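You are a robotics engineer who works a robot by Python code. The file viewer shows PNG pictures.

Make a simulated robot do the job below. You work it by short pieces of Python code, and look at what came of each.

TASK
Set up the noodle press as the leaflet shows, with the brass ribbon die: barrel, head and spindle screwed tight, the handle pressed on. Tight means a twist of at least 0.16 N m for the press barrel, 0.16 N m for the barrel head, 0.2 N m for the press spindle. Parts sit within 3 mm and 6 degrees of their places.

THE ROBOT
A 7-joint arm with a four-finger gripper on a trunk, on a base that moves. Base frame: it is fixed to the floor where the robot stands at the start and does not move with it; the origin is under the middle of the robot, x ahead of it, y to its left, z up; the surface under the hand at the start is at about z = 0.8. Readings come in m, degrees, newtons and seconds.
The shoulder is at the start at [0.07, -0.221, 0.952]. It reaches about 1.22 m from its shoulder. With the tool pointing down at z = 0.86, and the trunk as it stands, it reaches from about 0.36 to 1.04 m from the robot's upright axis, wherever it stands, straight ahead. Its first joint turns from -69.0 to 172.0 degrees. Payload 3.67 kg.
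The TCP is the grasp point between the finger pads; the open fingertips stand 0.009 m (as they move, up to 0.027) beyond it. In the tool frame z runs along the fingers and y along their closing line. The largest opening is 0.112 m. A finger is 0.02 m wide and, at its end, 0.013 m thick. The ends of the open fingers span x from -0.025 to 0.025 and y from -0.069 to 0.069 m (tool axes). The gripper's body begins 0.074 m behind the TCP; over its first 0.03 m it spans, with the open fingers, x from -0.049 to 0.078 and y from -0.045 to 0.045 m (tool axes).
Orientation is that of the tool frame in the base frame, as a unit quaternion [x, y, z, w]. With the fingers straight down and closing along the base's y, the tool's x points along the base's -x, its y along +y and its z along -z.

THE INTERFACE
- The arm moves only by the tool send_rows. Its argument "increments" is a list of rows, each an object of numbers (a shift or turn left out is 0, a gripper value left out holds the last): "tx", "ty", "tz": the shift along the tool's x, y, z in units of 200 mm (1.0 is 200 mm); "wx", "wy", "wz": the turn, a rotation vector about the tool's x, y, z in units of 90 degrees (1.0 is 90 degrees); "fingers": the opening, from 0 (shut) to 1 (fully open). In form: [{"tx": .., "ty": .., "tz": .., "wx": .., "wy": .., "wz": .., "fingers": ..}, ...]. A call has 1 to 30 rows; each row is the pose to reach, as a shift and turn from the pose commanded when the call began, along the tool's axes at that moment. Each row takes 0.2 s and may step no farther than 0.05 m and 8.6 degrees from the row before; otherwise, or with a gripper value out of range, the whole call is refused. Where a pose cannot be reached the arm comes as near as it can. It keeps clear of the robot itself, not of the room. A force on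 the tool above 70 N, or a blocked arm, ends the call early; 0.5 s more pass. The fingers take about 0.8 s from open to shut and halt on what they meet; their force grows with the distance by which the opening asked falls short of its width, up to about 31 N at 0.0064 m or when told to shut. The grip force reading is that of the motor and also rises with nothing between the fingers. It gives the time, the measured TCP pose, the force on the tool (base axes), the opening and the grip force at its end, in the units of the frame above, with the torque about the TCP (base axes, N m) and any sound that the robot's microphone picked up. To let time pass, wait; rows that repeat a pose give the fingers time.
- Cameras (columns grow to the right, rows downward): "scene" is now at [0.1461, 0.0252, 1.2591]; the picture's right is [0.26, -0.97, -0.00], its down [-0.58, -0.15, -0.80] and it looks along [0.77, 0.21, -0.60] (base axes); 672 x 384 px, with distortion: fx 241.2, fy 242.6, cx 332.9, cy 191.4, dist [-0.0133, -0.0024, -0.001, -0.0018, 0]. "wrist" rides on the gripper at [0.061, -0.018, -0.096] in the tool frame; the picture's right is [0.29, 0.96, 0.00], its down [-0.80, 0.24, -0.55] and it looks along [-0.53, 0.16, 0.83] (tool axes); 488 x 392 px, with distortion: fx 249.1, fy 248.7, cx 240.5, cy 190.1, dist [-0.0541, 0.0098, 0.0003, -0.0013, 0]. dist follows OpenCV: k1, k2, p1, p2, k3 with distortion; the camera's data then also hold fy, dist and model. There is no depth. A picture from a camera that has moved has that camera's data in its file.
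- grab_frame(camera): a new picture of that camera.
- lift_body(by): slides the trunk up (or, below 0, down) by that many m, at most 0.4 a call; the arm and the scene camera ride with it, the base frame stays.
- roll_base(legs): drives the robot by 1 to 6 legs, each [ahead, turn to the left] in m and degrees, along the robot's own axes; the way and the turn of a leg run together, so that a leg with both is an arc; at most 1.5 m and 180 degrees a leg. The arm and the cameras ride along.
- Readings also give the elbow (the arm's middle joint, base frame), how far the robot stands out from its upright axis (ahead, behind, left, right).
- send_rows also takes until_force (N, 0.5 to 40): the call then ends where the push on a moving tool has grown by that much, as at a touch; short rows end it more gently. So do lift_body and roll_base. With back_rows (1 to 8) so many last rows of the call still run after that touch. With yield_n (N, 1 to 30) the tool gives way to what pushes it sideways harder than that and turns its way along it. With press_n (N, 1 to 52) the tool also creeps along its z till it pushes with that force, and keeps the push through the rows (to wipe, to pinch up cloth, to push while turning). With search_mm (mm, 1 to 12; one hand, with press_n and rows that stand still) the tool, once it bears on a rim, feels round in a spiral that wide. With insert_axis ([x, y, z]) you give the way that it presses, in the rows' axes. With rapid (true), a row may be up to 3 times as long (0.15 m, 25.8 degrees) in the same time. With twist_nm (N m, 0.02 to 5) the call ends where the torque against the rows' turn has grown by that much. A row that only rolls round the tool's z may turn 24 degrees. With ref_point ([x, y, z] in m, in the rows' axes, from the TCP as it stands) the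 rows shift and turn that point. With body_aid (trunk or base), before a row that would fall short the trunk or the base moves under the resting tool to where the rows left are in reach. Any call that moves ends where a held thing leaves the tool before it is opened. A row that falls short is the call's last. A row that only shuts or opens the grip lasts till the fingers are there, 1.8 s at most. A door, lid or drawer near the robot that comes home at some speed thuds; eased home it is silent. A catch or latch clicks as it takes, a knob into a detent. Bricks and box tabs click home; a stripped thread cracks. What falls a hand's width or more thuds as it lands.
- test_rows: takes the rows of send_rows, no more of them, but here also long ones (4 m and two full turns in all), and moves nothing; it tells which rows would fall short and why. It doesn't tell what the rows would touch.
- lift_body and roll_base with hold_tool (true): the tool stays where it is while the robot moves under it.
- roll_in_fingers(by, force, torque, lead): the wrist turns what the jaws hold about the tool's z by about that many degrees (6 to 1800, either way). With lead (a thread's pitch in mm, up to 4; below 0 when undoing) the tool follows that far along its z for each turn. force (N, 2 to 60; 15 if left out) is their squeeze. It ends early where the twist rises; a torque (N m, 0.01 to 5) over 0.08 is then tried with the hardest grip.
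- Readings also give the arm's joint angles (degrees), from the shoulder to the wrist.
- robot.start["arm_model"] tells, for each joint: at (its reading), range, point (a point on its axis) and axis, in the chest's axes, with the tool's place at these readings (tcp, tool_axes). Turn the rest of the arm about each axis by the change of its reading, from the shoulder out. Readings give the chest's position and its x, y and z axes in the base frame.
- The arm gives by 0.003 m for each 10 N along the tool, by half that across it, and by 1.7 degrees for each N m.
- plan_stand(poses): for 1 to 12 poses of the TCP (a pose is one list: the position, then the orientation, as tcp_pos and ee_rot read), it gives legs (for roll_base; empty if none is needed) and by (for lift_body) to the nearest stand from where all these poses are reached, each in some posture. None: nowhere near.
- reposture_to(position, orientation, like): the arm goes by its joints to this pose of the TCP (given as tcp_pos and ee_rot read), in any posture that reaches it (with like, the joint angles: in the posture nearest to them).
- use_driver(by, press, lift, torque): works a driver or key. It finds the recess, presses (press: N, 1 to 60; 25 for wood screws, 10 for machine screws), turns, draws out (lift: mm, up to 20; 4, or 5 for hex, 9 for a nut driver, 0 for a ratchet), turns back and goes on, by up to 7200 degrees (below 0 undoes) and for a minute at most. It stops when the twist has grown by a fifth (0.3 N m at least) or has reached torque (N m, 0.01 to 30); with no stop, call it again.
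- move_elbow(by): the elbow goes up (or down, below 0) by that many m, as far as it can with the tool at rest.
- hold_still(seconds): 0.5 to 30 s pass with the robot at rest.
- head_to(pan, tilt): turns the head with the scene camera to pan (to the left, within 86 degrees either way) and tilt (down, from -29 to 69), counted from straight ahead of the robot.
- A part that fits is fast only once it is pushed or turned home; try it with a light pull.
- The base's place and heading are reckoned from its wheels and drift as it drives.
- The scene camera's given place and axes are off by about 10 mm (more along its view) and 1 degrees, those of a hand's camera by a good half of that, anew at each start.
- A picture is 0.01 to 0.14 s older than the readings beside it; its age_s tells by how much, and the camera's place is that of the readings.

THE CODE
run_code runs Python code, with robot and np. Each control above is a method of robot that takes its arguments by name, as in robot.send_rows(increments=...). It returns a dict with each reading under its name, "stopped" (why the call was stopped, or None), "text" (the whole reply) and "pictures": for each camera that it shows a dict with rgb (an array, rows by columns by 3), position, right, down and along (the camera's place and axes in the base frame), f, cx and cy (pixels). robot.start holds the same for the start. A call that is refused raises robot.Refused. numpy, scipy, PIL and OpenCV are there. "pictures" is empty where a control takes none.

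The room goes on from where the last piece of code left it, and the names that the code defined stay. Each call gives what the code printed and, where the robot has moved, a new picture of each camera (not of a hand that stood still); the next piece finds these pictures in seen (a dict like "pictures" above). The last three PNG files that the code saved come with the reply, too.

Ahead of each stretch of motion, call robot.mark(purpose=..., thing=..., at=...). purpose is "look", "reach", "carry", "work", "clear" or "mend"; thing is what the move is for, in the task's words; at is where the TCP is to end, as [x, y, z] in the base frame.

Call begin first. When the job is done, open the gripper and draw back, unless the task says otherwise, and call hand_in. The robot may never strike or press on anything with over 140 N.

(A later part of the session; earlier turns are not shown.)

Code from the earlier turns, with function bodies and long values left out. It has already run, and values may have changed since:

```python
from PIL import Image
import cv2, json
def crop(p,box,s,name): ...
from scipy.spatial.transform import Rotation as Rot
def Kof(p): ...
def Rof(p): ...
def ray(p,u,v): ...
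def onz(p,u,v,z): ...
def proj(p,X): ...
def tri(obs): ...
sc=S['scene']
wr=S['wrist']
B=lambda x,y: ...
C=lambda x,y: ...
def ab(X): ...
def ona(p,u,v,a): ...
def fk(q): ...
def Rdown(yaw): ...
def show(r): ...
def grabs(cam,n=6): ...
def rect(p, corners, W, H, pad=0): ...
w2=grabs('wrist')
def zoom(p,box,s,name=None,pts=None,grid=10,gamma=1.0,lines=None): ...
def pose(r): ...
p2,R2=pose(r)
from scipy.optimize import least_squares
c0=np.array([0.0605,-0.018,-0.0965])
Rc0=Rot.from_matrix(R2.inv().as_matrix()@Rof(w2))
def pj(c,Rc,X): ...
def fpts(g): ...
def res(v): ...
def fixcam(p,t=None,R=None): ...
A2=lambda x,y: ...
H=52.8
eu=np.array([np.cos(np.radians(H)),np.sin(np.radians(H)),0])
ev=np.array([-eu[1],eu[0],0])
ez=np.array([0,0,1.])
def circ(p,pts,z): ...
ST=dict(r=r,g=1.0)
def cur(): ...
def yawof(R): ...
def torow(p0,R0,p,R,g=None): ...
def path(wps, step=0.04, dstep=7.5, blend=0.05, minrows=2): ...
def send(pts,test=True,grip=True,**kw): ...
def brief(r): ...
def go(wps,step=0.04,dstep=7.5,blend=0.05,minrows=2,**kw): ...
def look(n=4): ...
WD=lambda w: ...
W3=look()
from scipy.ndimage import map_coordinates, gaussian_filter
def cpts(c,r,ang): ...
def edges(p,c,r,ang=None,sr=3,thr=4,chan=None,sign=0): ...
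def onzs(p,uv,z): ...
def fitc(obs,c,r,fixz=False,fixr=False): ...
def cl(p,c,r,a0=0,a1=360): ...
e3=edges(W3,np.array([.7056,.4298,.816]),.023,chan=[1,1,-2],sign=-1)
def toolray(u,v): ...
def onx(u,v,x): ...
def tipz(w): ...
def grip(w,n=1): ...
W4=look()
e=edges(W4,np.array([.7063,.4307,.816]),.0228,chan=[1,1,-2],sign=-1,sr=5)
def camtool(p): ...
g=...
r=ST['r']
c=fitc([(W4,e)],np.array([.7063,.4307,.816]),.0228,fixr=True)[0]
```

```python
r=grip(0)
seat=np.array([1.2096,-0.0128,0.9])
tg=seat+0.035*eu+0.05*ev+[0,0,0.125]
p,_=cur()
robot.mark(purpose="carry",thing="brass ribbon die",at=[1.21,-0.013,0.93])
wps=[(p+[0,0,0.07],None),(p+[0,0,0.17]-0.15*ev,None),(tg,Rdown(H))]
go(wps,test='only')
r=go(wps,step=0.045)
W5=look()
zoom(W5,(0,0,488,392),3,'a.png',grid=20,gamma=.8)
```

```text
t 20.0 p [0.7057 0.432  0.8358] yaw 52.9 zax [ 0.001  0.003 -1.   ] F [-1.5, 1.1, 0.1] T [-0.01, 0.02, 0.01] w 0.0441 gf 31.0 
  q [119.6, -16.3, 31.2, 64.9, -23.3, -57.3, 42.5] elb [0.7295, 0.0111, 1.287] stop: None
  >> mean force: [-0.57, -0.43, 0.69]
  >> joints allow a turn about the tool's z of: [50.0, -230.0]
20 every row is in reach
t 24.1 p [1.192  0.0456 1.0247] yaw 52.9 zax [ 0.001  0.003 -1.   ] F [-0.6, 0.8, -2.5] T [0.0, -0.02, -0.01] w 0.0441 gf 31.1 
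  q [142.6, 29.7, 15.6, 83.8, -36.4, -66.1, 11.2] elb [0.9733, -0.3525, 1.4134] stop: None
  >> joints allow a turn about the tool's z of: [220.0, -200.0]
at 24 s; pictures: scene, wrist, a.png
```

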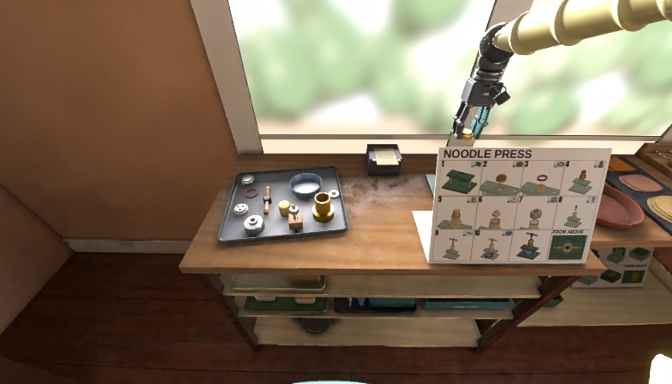

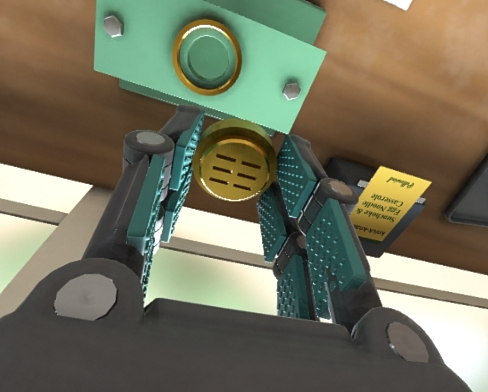

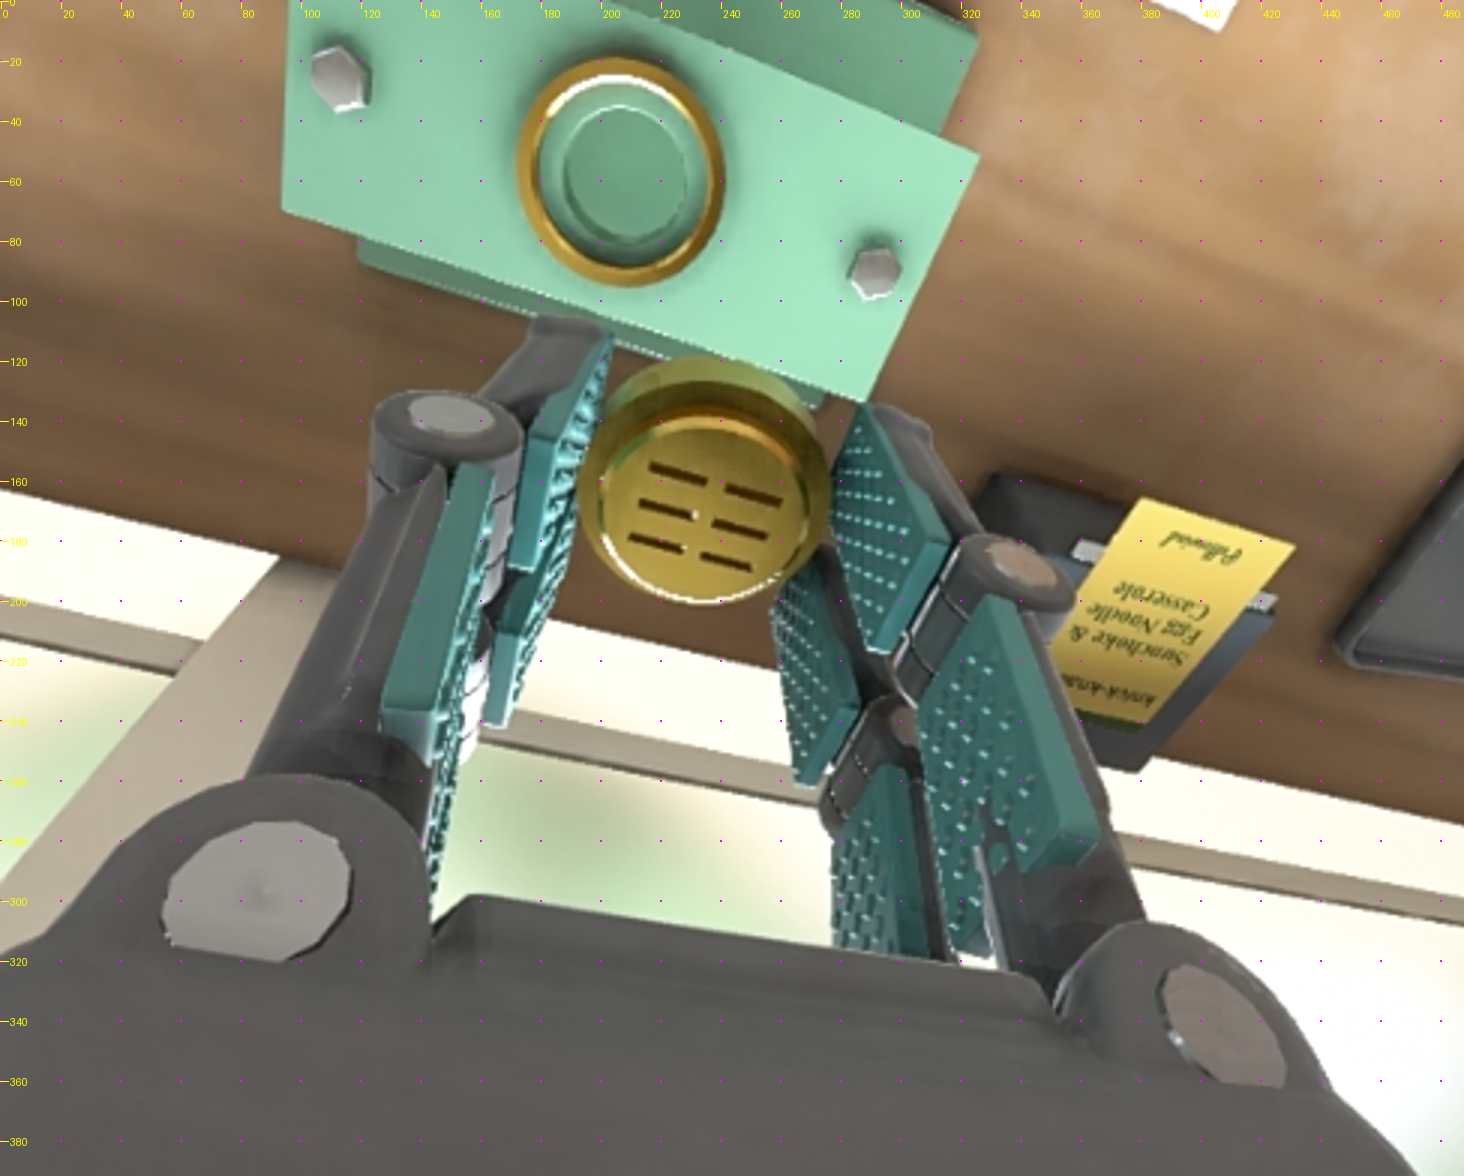

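```python
print(tri([(W5,206.5,57),(sc,404.5,116)]))
print('corner',tri([(W5,326,51.5),(sc,392,124)]))
for z in(.885,.89,.895,.9):
    c=onz(W5,206.5,57,z);eo=edges(W5,c,.029*(W5['position'][2]-z)/.226,chan=[1,0,-1],sign=-1,sr=5);print(z,fitc([(W5,eo)],c,.029,fixz=True),end=' ')
    print('bolts',onz(W5,112.5,26,z),onz(W5,291.3,90.3,z))
def intool(p,c): return p['R'].inv().apply(c-p['t'])
def held(p,z,r,**kw):
    c=p['t']+p['R'].apply([0,0,z]);e=edges(p,c,r,**kw);f=fitc([(p,e)],c,r,fixz=True);return intool(p,f[0]),f[1],f[2],e
print('slot centre tool',intool(W5,onz(W5,233.8,172.5,W5['t'][2]-0.0155)))
h=held(W5,.0209,.0228,sr=3);print(h[:3])
zoom(W5,(160,5,260,105),10,'a.png',eo);zoom(W5,(180,105,290,215),9,'b.png',h[3],gamma=.7)
```

```text
(array([ 1.1965, -0.0068,  0.9046]), [0.0035, 0.0035])
corner (array([1.1063, 0.031 , 0.8977]), [0.0044, 0.0044])
0.885 (array([ 1.2002, -0.0003,  0.885 ]), np.float64(0.029692601288981137), 0.07) bolts [ 1.2605 -0.0506  0.885 ] [1.1387 0.0498 0.885 ]
0.89 (array([ 1.1995, -0.0006,  0.89  ]), np.float64(0.029063218057108684), 0.07) bolts [ 1.2585 -0.0499  0.89  ] [1.1393 0.0484 0.89  ]
0.895 (array([ 1.1988, -0.0009,  0.895 ]), np.float64(0.028433834824497427), 0.07) bolts [ 1.2565 -0.0491  0.895 ] [1.1399 0.047  0.895 ]
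0.9 (array([ 1.198 , -0.0012,  0.9   ]), np.float64(0.027804451590950085), 0.07) bolts [ 1.2545 -0.0484  0.9   ] [1.1405 0.0457 0.9   ]
slot centre tool [0.001  0.0001 0.0155]
(array([0.0013, 0.0001, 0.0209]), np.float64(0.022627568790474985), 0.27)
at 24 s; pictures: a.png, b.png
```

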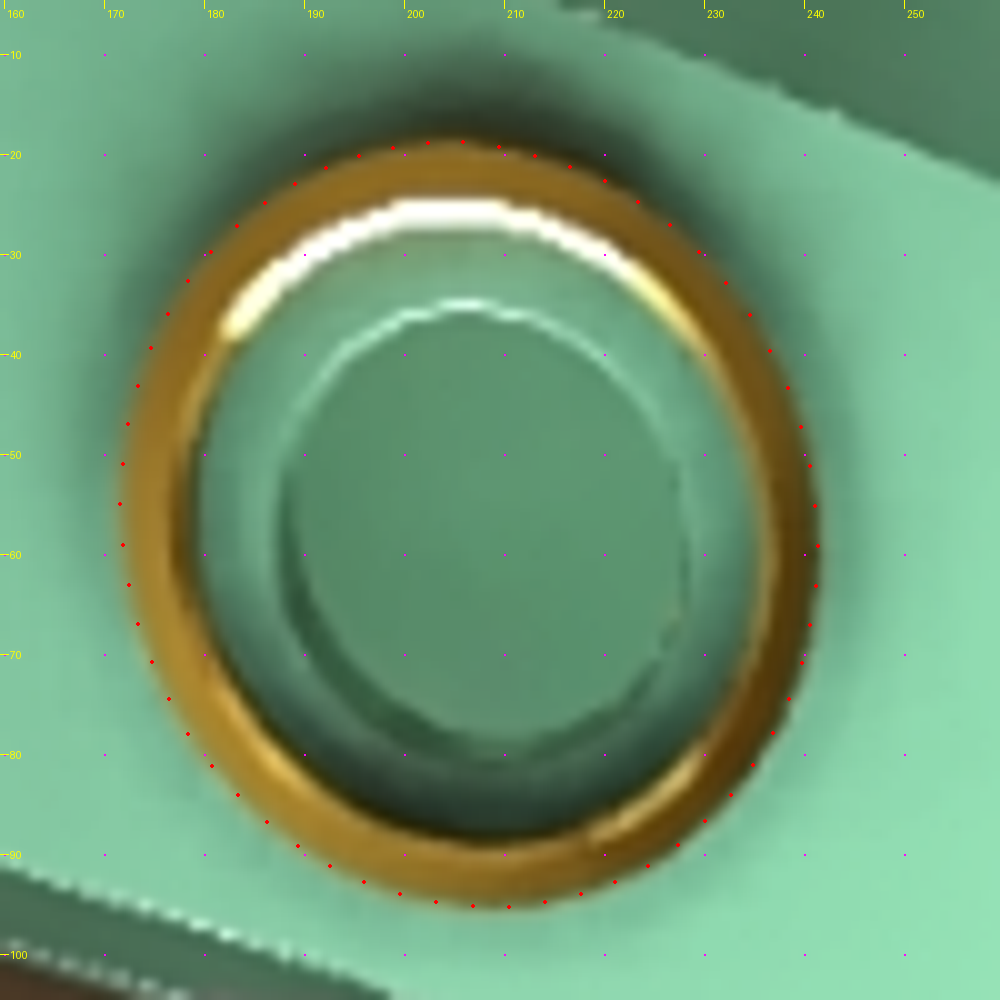

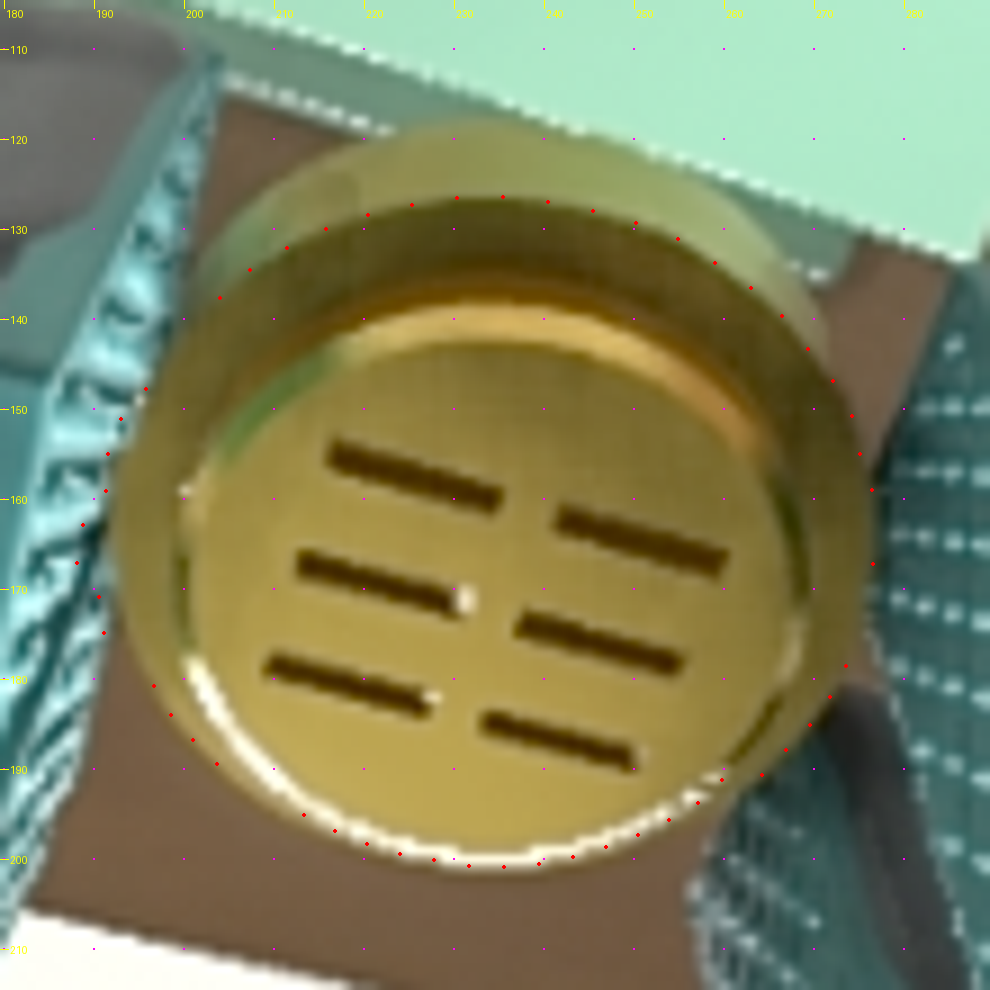

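```python
YS=51.0
seat=np.array([1.1988,-0.0009,0.895])
Rs=Rdown(YS)
r=go([(seat+[0,0,0.055]-Rs.apply([0.001,0,0]),Rs)],step=0.03)
W6=look()
zoom(W6,(60,20,380,230),4,'a.png',lines=[cl(W6,seat,.0285)],gamma=.9)
```

```text
t 26.2 p [1.1976 0.0008 0.9522] yaw 50.8 zax [-0.004  0.    -1.   ] F [0.2, -0.2, -1.1] T [0.0, 0.01, -0.01] w 0.0441 gf 30.4 
  q [142.0, 32.8, 11.7, 90.0, -39.1, -59.1, 13.5] elb [0.9906, -0.374, 1.397] stop: None
  >> joints allow a turn about the tool's z of: [230.0, -200.0]
at 26 s; pictures: scene, wrist, a.png
```

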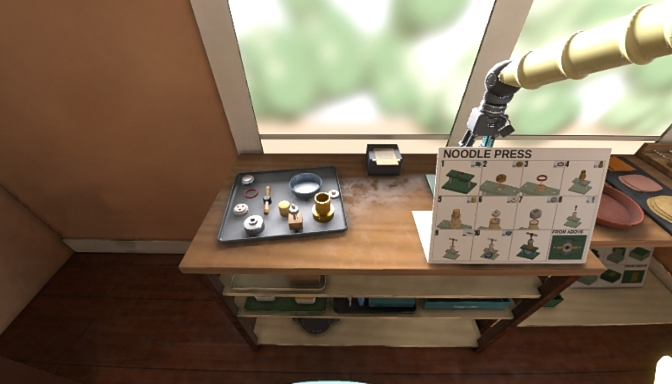

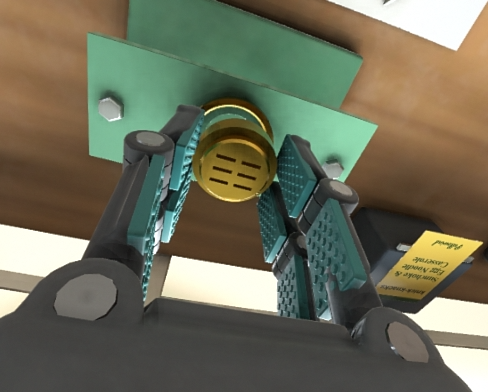

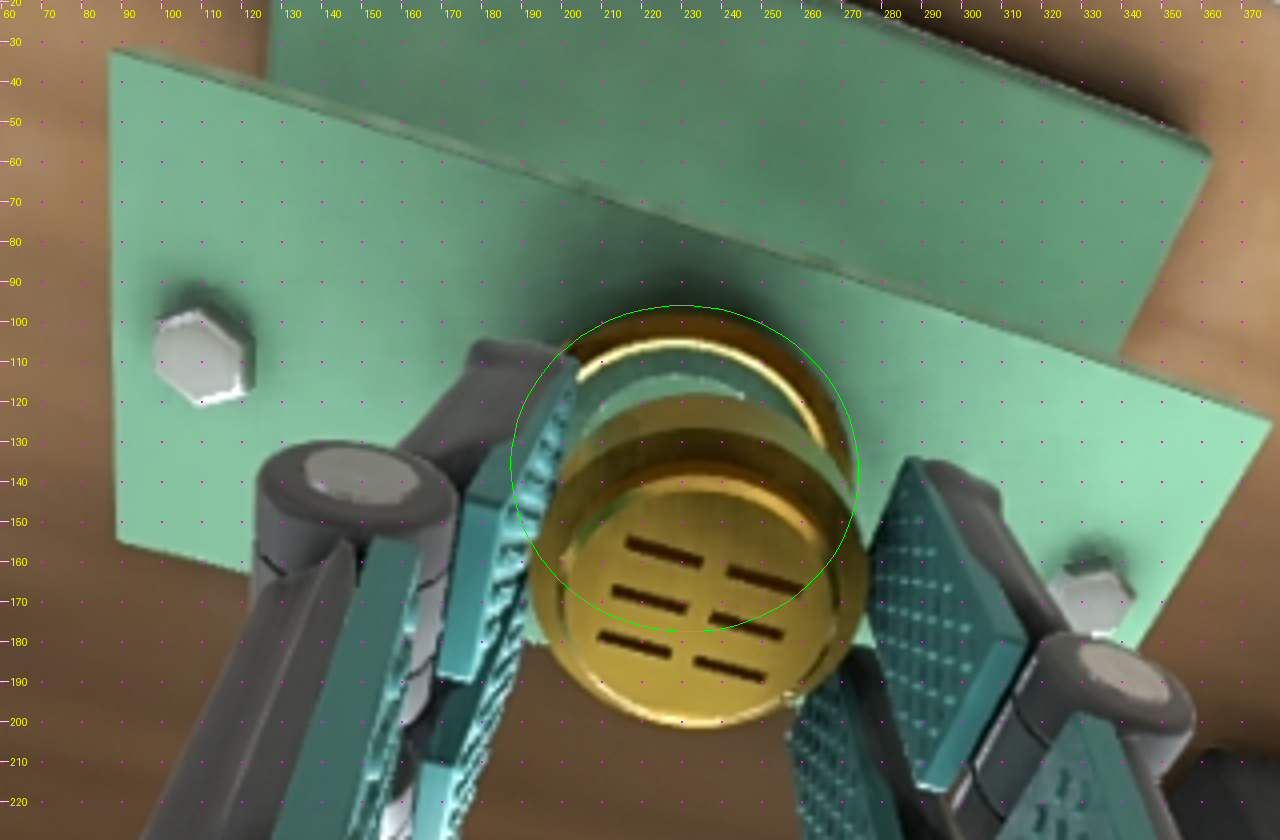

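```python
print('boltR',tri([(W5,112.3,26),(W6,109.3,109)]))
print('boltL',tri([(W5,291.3,90.5),(W6,332.3,170)]))
print('c nearL',tri([(W5,326.3,51.5),(W6,377.7,125.5)]))
print('c farR',tri([(W5,93.3,69.3),(W6,89,154.5)]))
print('base nearL',tri([(W5,326,14),(W6,362.5,58.5)]))
print('leaf foot',tri([(W5,406,10),(W6,457,50)]))
angs=np.arange(YS+180-75,YS+180+48,4.)
eo6=edges(W6,seat+[0,0,.002],.0283,ang=angs,chan=[1,-1,0],sign=-1,sr=4,thr=2)
print(fitc([(W5,eo),(W6,eo6)],seat,.0285))
zoom(W6,(190,85,285,150),12,'a.png',eo6,gamma=.7)
zoom(W6,(240,0,488,140),5,'b.png')
```

```text
boltR (array([ 1.2558, -0.0492,  0.8993]), [0.001, 0.001])
boltL (array([1.1406, 0.047 , 0.8959]), [0.0005, 0.0005])
c nearL (array([1.1047, 0.0279, 0.8916]), [0.0004, 0.0004])
c farR (array([ 1.2908, -0.0296,  0.8957]), [0.0009, 0.0009])
base nearL (array([1.0718, 0.0087, 0.7957]), [0.0001, 0.0001])
leaf foot (array([0.9871, 0.0336, 0.7971]), [0.0004, 0.0004])
(array([ 1.1988, -0.001 ,  0.8977]), np.float64(0.027892108833900933), 0.35)
at 26 s; pictures: a.png, b.png
```

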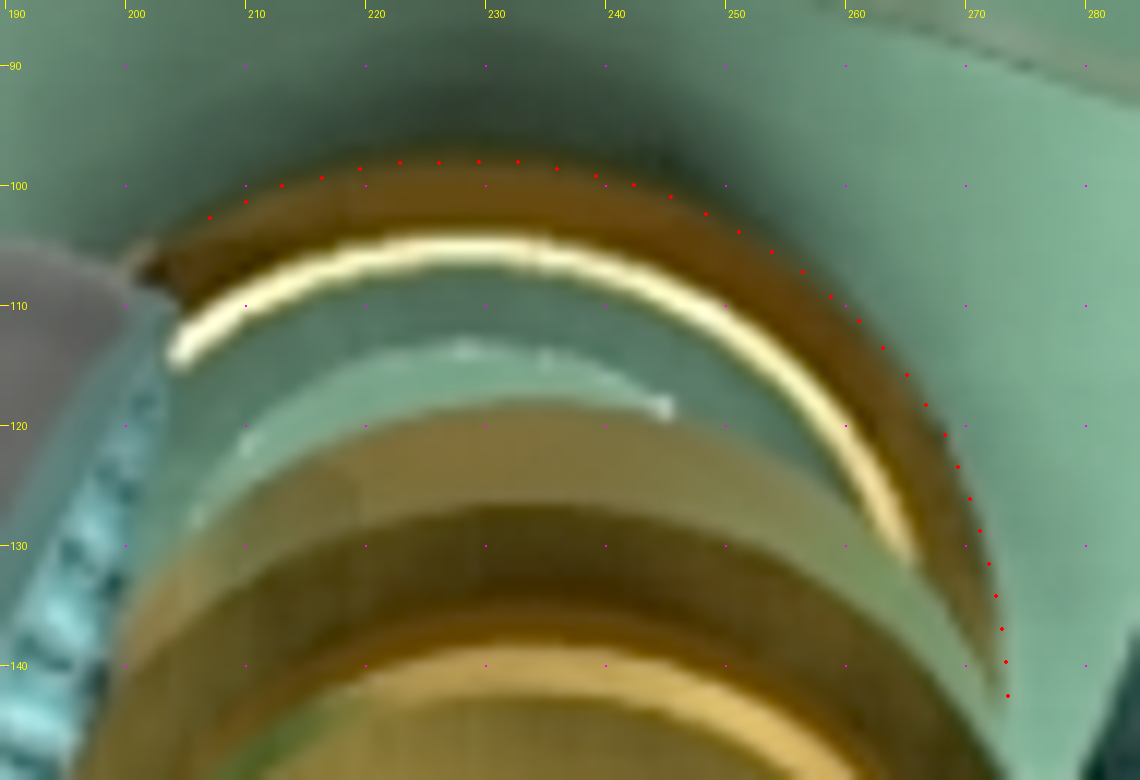

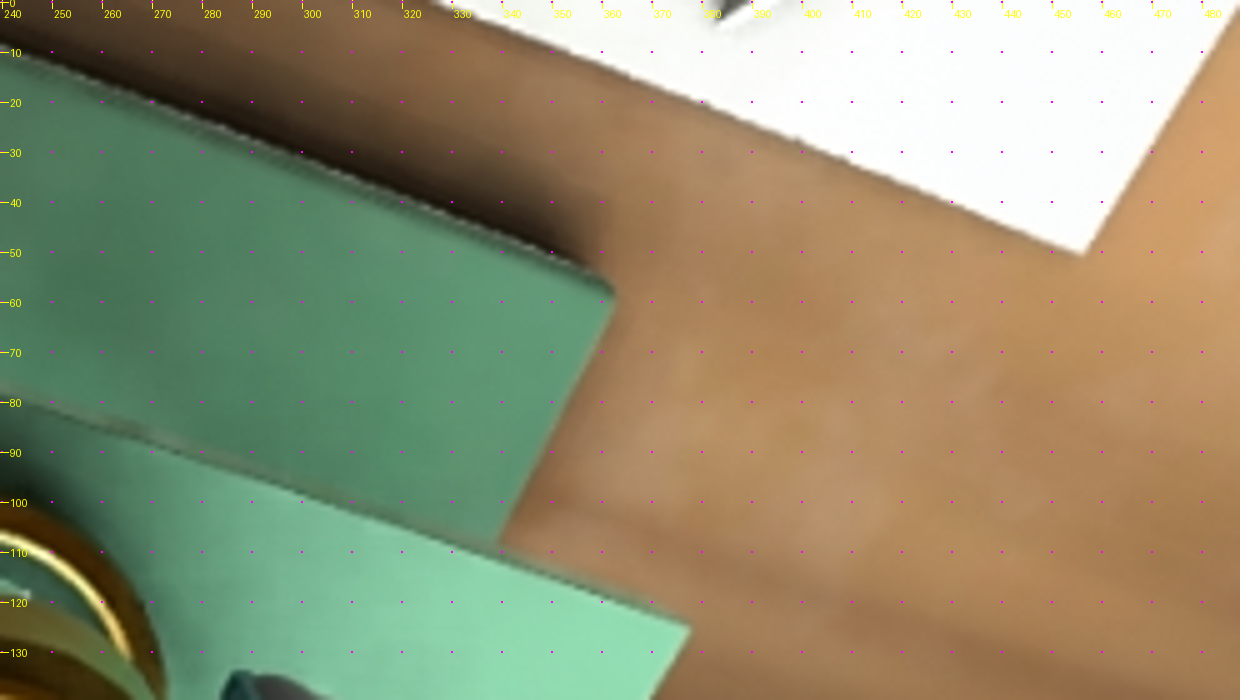

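```python
zs=0.8975
m=(onz(W6,109.3,109,zs)+onz(W6,332.3,170,zs))/2
f=fitc([(W6,eo6)],np.array([1.1988,-.001,zs]),.0281,fixz=True,fixr=True)
print(m,np.linalg.norm(onz(W6,109.3,109,zs)-onz(W6,332.3,170,zs)),f)
seat=(m+f[0])/2;print(seat)
Rs=Rdown(50.3)
tg=seat-Rs.apply([0.001,0,0]);tg[2]=0.921
r=go([(tg+[0,0,0.018],Rs),(tg,Rs)],step=0.005,blend=0.003,until_force=6)
W7=look();zoom(W7,(150,80,320,230),6,'a.png',gamma=.7,lines=[cl(W7,seat,.0281)])
```

```text
[ 1.1996 -0.0018  0.8975] 0.15059384630411407 (array([ 1.1997, -0.0012,  0.8975]), np.float64(0.0281), 0.1)
[ 1.1996 -0.0015  0.8975]
t 28.1 p [ 1.2005 -0.001   0.9312] yaw 50.1 zax [-0.001 -0.007 -1.   ] F [-1.5, 1.9, -1.9] T [0.0, 0.05, -0.01] w 0.0441 gf 30.8 
  q [140.7, 32.5, 10.9, 90.2, -39.3, -57.2, 13.8] elb [0.9941, -0.3654, 1.3919] stop: stopped in row 7: the force on the tool changed by as much as was asked; the commanded pose now lies on the row's line, as far along as the tool got
  >> joints allow a turn about the tool's z of: [230.0, -200.0]
  >> stopped in row 7: the force on the tool changed by as much as was asked; the commanded pose now lies on the row's line, as far along as the tool got
at 28 s; pictures: scene, wrist, a.png
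```

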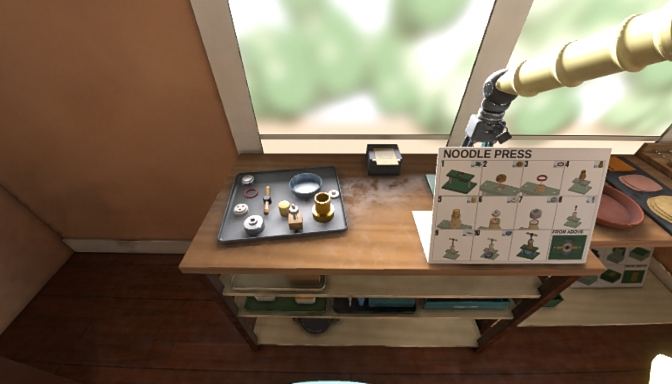

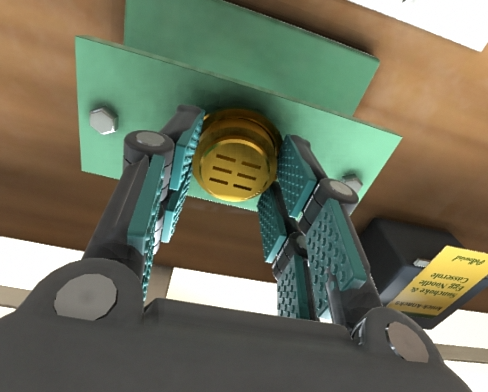

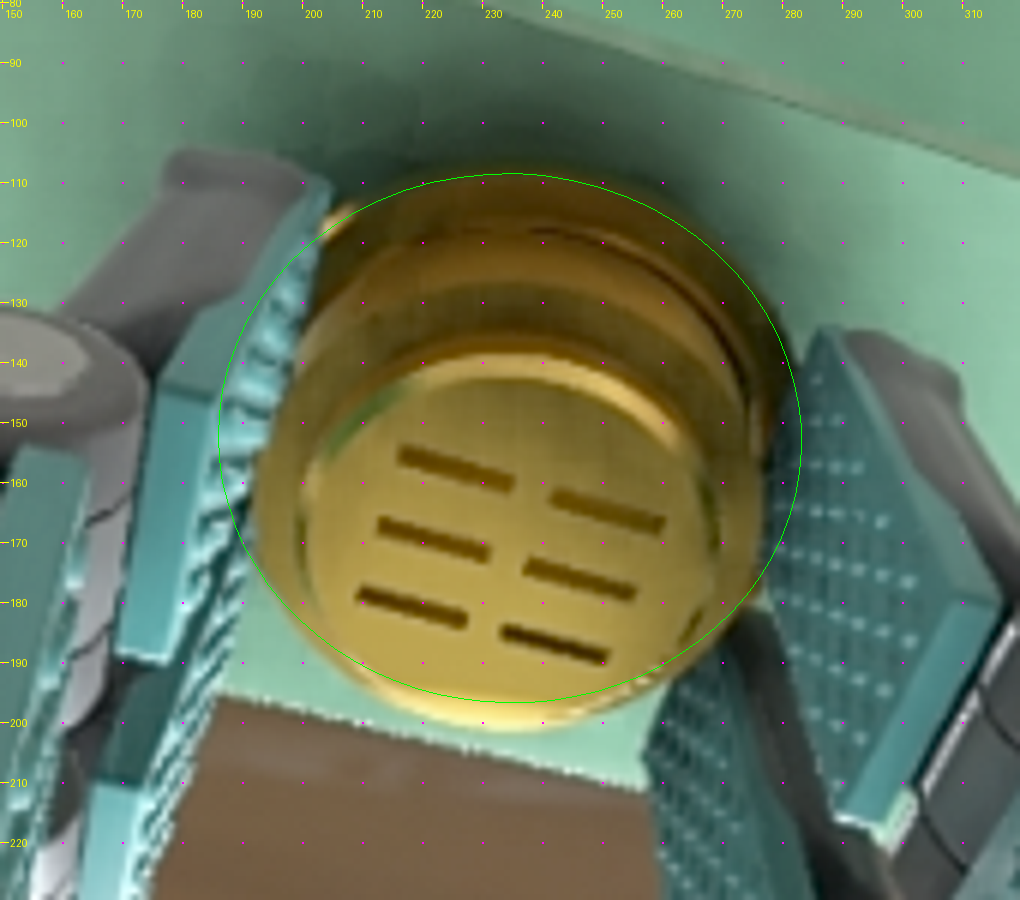

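```python
p,R=cur()
r=send([(p+0.001*ev,R,0),(p+0.001*ev-[0,0,0.003],R,0),(p+0.001*ev-[0,0,0.006],R,0),(p+0.001*ev-[0,0,0.009],R,0)],until_force=8)
W8=look();zoom(W8,(150,80,320,230),6,'a.png',gamma=.7,lines=[cl(W8,seat,.0281)])
```

```text
t 29.5 p [ 1.1993 -0.002   0.9301] yaw 50.2 zax [ 0.001 -0.002 -1.   ] F [0.6, -0.7, -0.8] T [-0.02, 0.03, -0.03] w 0.0441 gf 30.1 
  q [140.6, 32.4, 10.9, 90.3, -39.1, -56.8, 13.8] elb [0.9941, -0.3654, 1.3919] stop: stopped in row 4: the force on the tool changed by as much as was asked; the commanded pose now lies on the row's line, as far along as the tool got
  >> joints allow a turn about the tool's z of: [230.0, -200.0]
  >> stopped in row 4: the force on the tool changed by as much as was asked; the commanded pose now lies on the row's line, as far along as the tool got
at 29 s; pictures: scene, wrist, a.png
```

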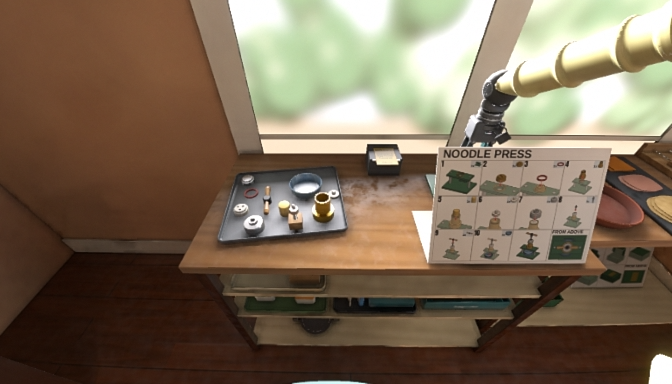

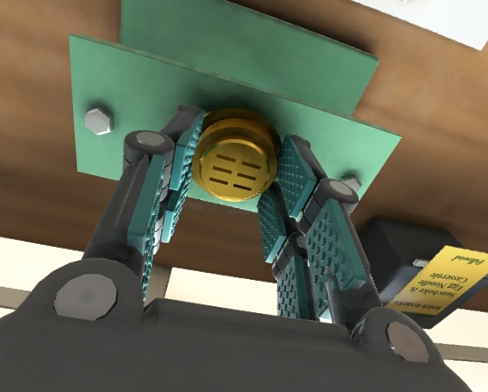

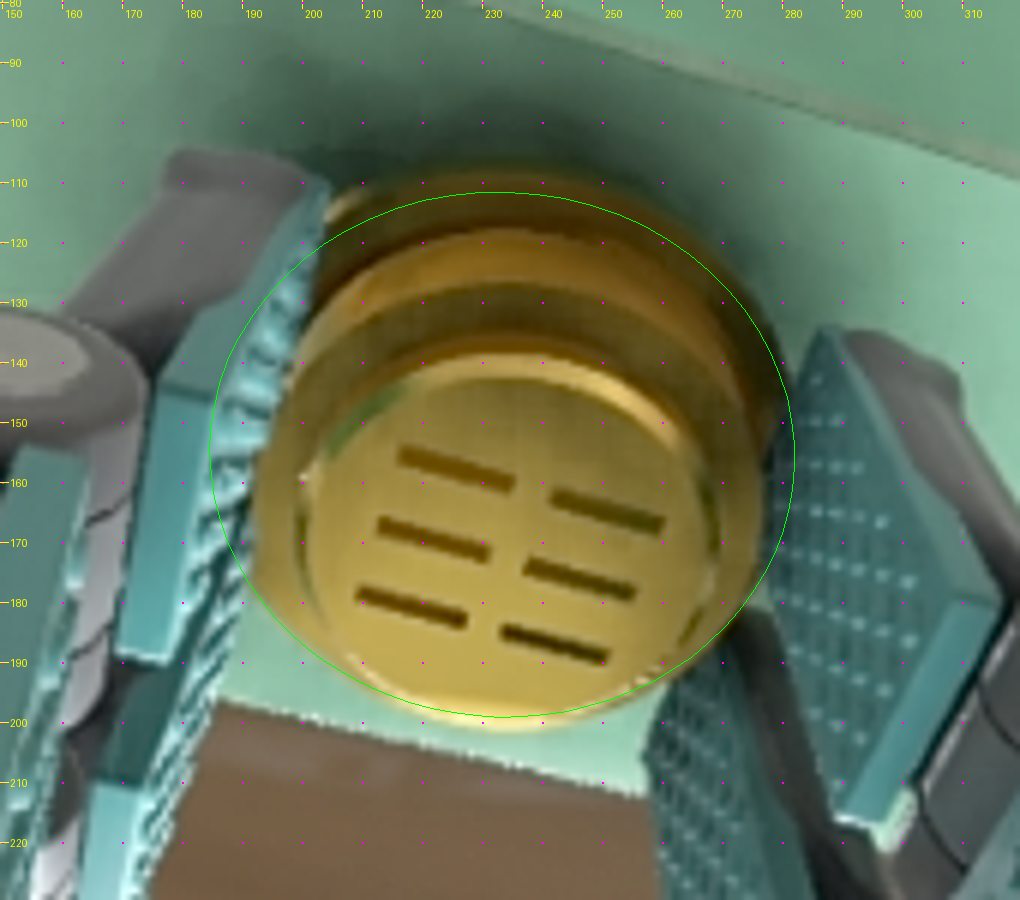

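```python
def corner(p,u,v,w=4):
    g=cv2.cvtColor(p['rgb'],cv2.COLOR_RGB2GRAY).astype(np.float32)
    return cv2.cornerSubPix(g,np.float32([[[u,v]]]),(w,w),(-1,-1),(3,40,.001))[0,0]
ims=[zoom(W8,b,8) for b in[(60,25,120,65),(370,115,430,155),(65,100,125,140),(55,155,115,195),(325,160,385,200),(350,40,410,80)]]
def sheet(ims,name,cols=3):
    w=max(i.width for i in ims);h=max(i.height for i in ims);s=Image.new('RGB',(w*cols,h*-(-len(ims)//cols)))
    for k,i in enumerate(ims): s.paste(i,(k%cols*w,k//cols*h))
    s.save(name)
sheet(ims,'a.png')
for z in (.028,.030,.032,.034):
    print(z,proj(W8,W8['t']+W8['R'].apply([0.0013+.0228*np.cos(np.radians(15)),-.0228*np.sin(np.radians(15)),z])))
zoom(W8,(195,98,285,160),14,'b.png',gamma=.55)
```

```text
0.028 [[234.653  120.9872]]
0.03 [[234.6913 119.7159]]
0.032 [[234.7287 118.4776]]
0.034 [[234.7651 117.271 ]]
at 29 s; pictures: a.png, b.png
```

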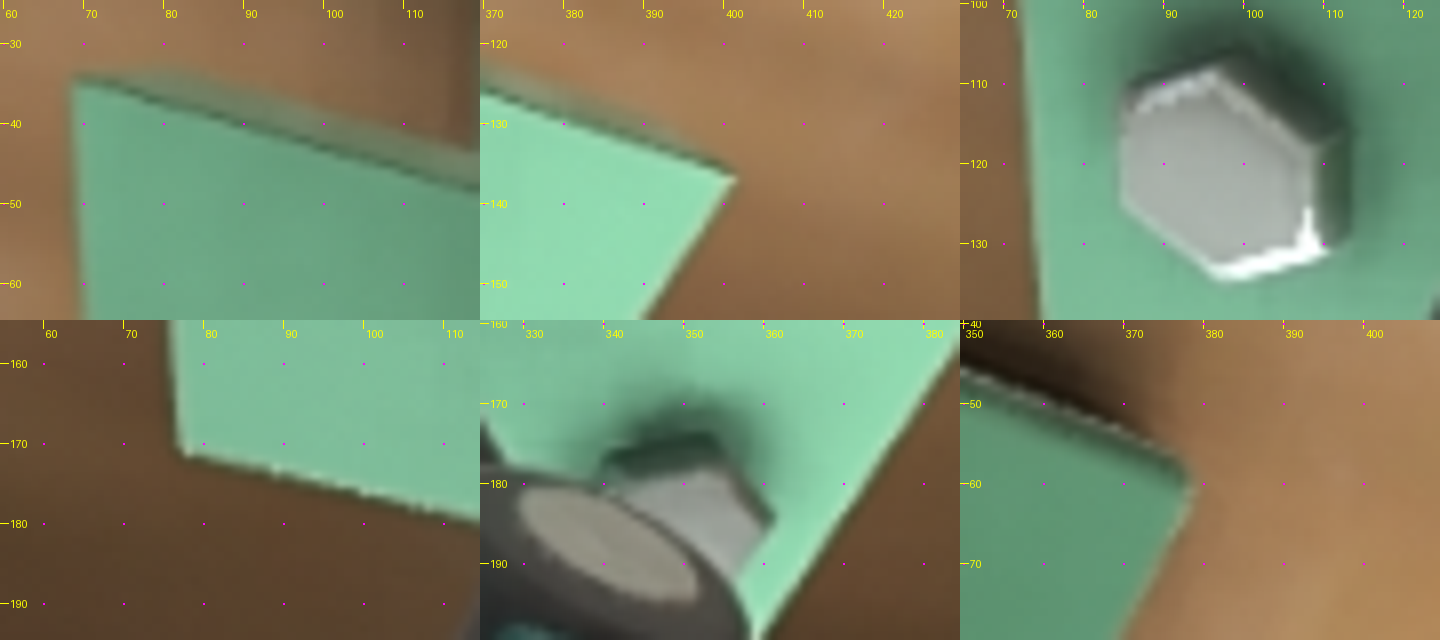

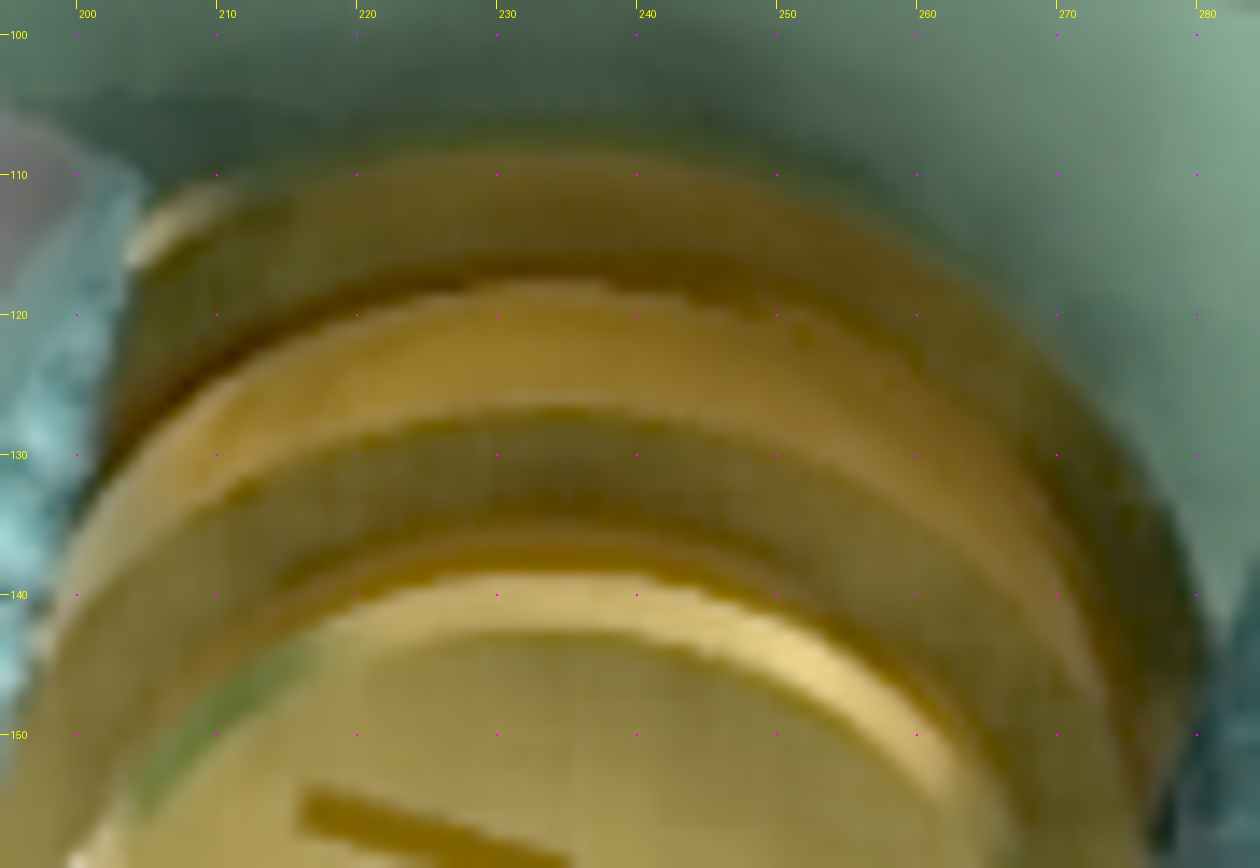

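```python
def lineedge(p,A,Bp,fr=np.linspace(.05,.95,25),sr=3,chan=(-1,1,0),thr=8):
    im=p['rgb'].astype(float)@np.array(chan,float);s=np.arange(-sr,sr+.01,.1);out=[]
    for f in fr:
        a,b=proj(p,[A+f*(Bp-A),A+(f+.01)*(Bp-A)]);t=(b-a)/np.linalg.norm(b-a);n=np.array([t[1],-t[0]])
        if not(5<a[0]<482 and 5<a[1]<386):continue
        sm=lambda ss:np.mean([map_coordinates(im,[a[1]+ss*n[1]+j*t[1],a[0]+ss*n[0]+j*t[0]],order=1) for j in(-1,0,1)],0)
        g=abs(sm(s+.7)-sm(s-.7));k=g.argmax()
        if g[k]>thr and 0<k<len(s)-1: out.append(a+n*s[k])
    return np.array(out)
OB={'W5':dict(nl=(326.3,51.5),fr=(93.3,69.3),fl=(287.5,133.7),bR=(112.3,26),bL=(291.3,90.5),base=(326,14)),
    'W6':dict(nl=(377.7,125.5),nr=(86.8,32),fr=(89,154.5),bR=(109.0,109),bL=(332.3,170),base=(362.5,58.5)),
    'W8':dict(nl=(401.8,136.8),nr=(68.5,34.7),fr=(76.8,171.2),bR=(96.9,121.5),base=(378.7,60.5))}
def standpts(v):
    x,y,z,yaw,L,Wd,bd,bh,BL,BW,bz=v;u=np.array([np.cos(yaw),np.sin(yaw),0]);l=np.array([-u[1],u[0],0]);c=np.array([x,y,z])
    return dict(nl=c-Wd*u+L*l,nr=c-Wd*u-L*l,fr=c+Wd*u-L*l,fl=c+Wd*u+L*l,bR=c-bd*l+bh*ez,bL=c+bd*l+bh*ez,base=c-BW*u+BL*l+(bz-z)*ez)
def moved(p,d): return fixcam(p,p['t']+d[:3],Rot.from_rotvec(d[3:6])*p['R'])
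def f(v):
    sp=standpts(v[:11]);o=[]
    for i,(k,ob) in enumerate(OB.items()):
        d=v[11+6*i:17+6*i];p=moved(globals()[k],d)
        o+=[(proj(p,[sp[n] for n in ob])-np.array(list(ob.values()))).ravel()/.4,d[:3]/.0008,d[3:]/.003]
    return np.concatenate(o+[[(v[10]-.81)/.003]])
v0=np.r_[1.199,-.001,.894,np.radians(50.3),.09,.037,.075,.004,.09,.08,.81,np.zeros(18)]
o=least_squares(f,v0,x_scale=.001);SV=o.x[:11];print(SV,np.degrees(SV[3]));print(o.x[11:].reshape(3,6));print(o.fun.round(1));print(np.sqrt(np.diag(np.linalg.inv(o.jac.T@o.jac)))[:11])
p8=moved(W8,o.x[23:29]);print('plate centre in tool',intool(p8,SV[:3]))
p5=moved(W5,o.x[11:17]);p6=moved(W6,o.x[17:23]);print(fitc([(p5,eo),(p6,eo6)],seat,.028))
```

```text
[ 1.1983 -0.0028  0.896   0.879   0.0887  0.0373  0.0745  0.0034  0.0998  0.0719  0.8079] 50.36135462852672
[[ 0.0005 -0.0012  0.0002 -0.0039  0.0002  0.0006]
 [-0.0008 -0.0004  0.      0.0011  0.0006 -0.001 ]
 [ 0.0002  0.0016 -0.0001 -0.0006  0.0009  0.0005]]
[-0.7 -0.3  0.2 -0.2  0.  -0.2 -0.3 -0.2  0.3  1.2  0.3 -0.8  0.6 -1.5  0.2 -1.3  0.1  0.2 -0.4 -0.7 -0.8  0.   0.3 -0.   0.7 -0.6  0.6  0.8  0.   0.7 -0.9
 -0.5  0.   0.4  0.2 -0.3 -0.2  0.6 -1.1 -0.3  1.2  0.   0.7  0.1 -0.2  0.   0.3  2.  -0.1 -0.2  0.3  0.2 -0.7]
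[0.0006 0.0006 0.0015 0.002  0.0008 0.0003 0.0007 0.0004 0.001  0.0006 0.0023]
plate centre in tool [ 0.0025 -0.0005  0.034 ]
(array([ 1.1983, -0.003 ,  0.9019]), np.float64(0.02762259044339963), 0.07)
at 29 s; pictures: none, as the robot has not moved
```

```python
seat=np.array([1.1984,-0.0025,0.901]);ZP=0.896
robot.mark(purpose="clear",thing="brass ribbon die",at=[1.19,0.0,0.98])
p,R=cur()
r=send([(p,R,WD(.058)),(p,R,WD(.058)),(p+[0,0,.012],R,WD(.058)),(p+[0,0,.04],R,WD(.058))])
W9=look();zoom(W9,(160,70,310,210),7,'a.png',gamma=.7)
ring=np.array([0.6082,0.4232,0.806])
robot.mark(purpose="reach",thing="sealing ring",at=[0.6082,0.4232,0.83])
p,R=cur()
r=go([(p+[0,0,.04]+.1*ev,None),(ring+[0,0,.17]-.13*ev+.02*eu,Rdown(H)),(ring+[0,0,.055],Rdown(H))],step=.045,blend=.08)
W10=look()
e=edges(W10,ring,.0232,chan=[2,-1,-1],sign=-1,sr=6);zoom(W10,(170,80,300,210),8,'b.png',e,gamma=.7)
```

```text
t 31.1 p [1.2005 0.0008 0.9694] yaw 50.2 zax [ 0.001 -0.002 -1.   ] F [0.1, 1.2, -0.5] T [0.02, 0.01, 0.01] w 0.0582 gf 0.0 
  q [143.2, 32.0, 10.8, 89.4, -37.7, -60.0, 12.9] elb [0.9846, -0.3721, 1.4109] stop: None
  >> joints allow a turn about the tool's z of: [230.0, -200.0]
t 36.1 p [0.6091 0.4152 0.8627] yaw 52.8 zax [ 0.001  0.003 -1.   ] F [-0.3, 0.1, -0.6] T [-0.04, 0.0, -0.01] w 0.0582 gf 0.2 
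  q [121.5, -16.1, 42.1, 70.2, -32.8, -58.8, 54.8] elb [0.7187, 0.0035, 1.3022] stop: None
  >> joints allow a turn about the tool's z of: [40.0, -240.0]
at 36 s; pictures: scene, wrist, a.png, b.png
```

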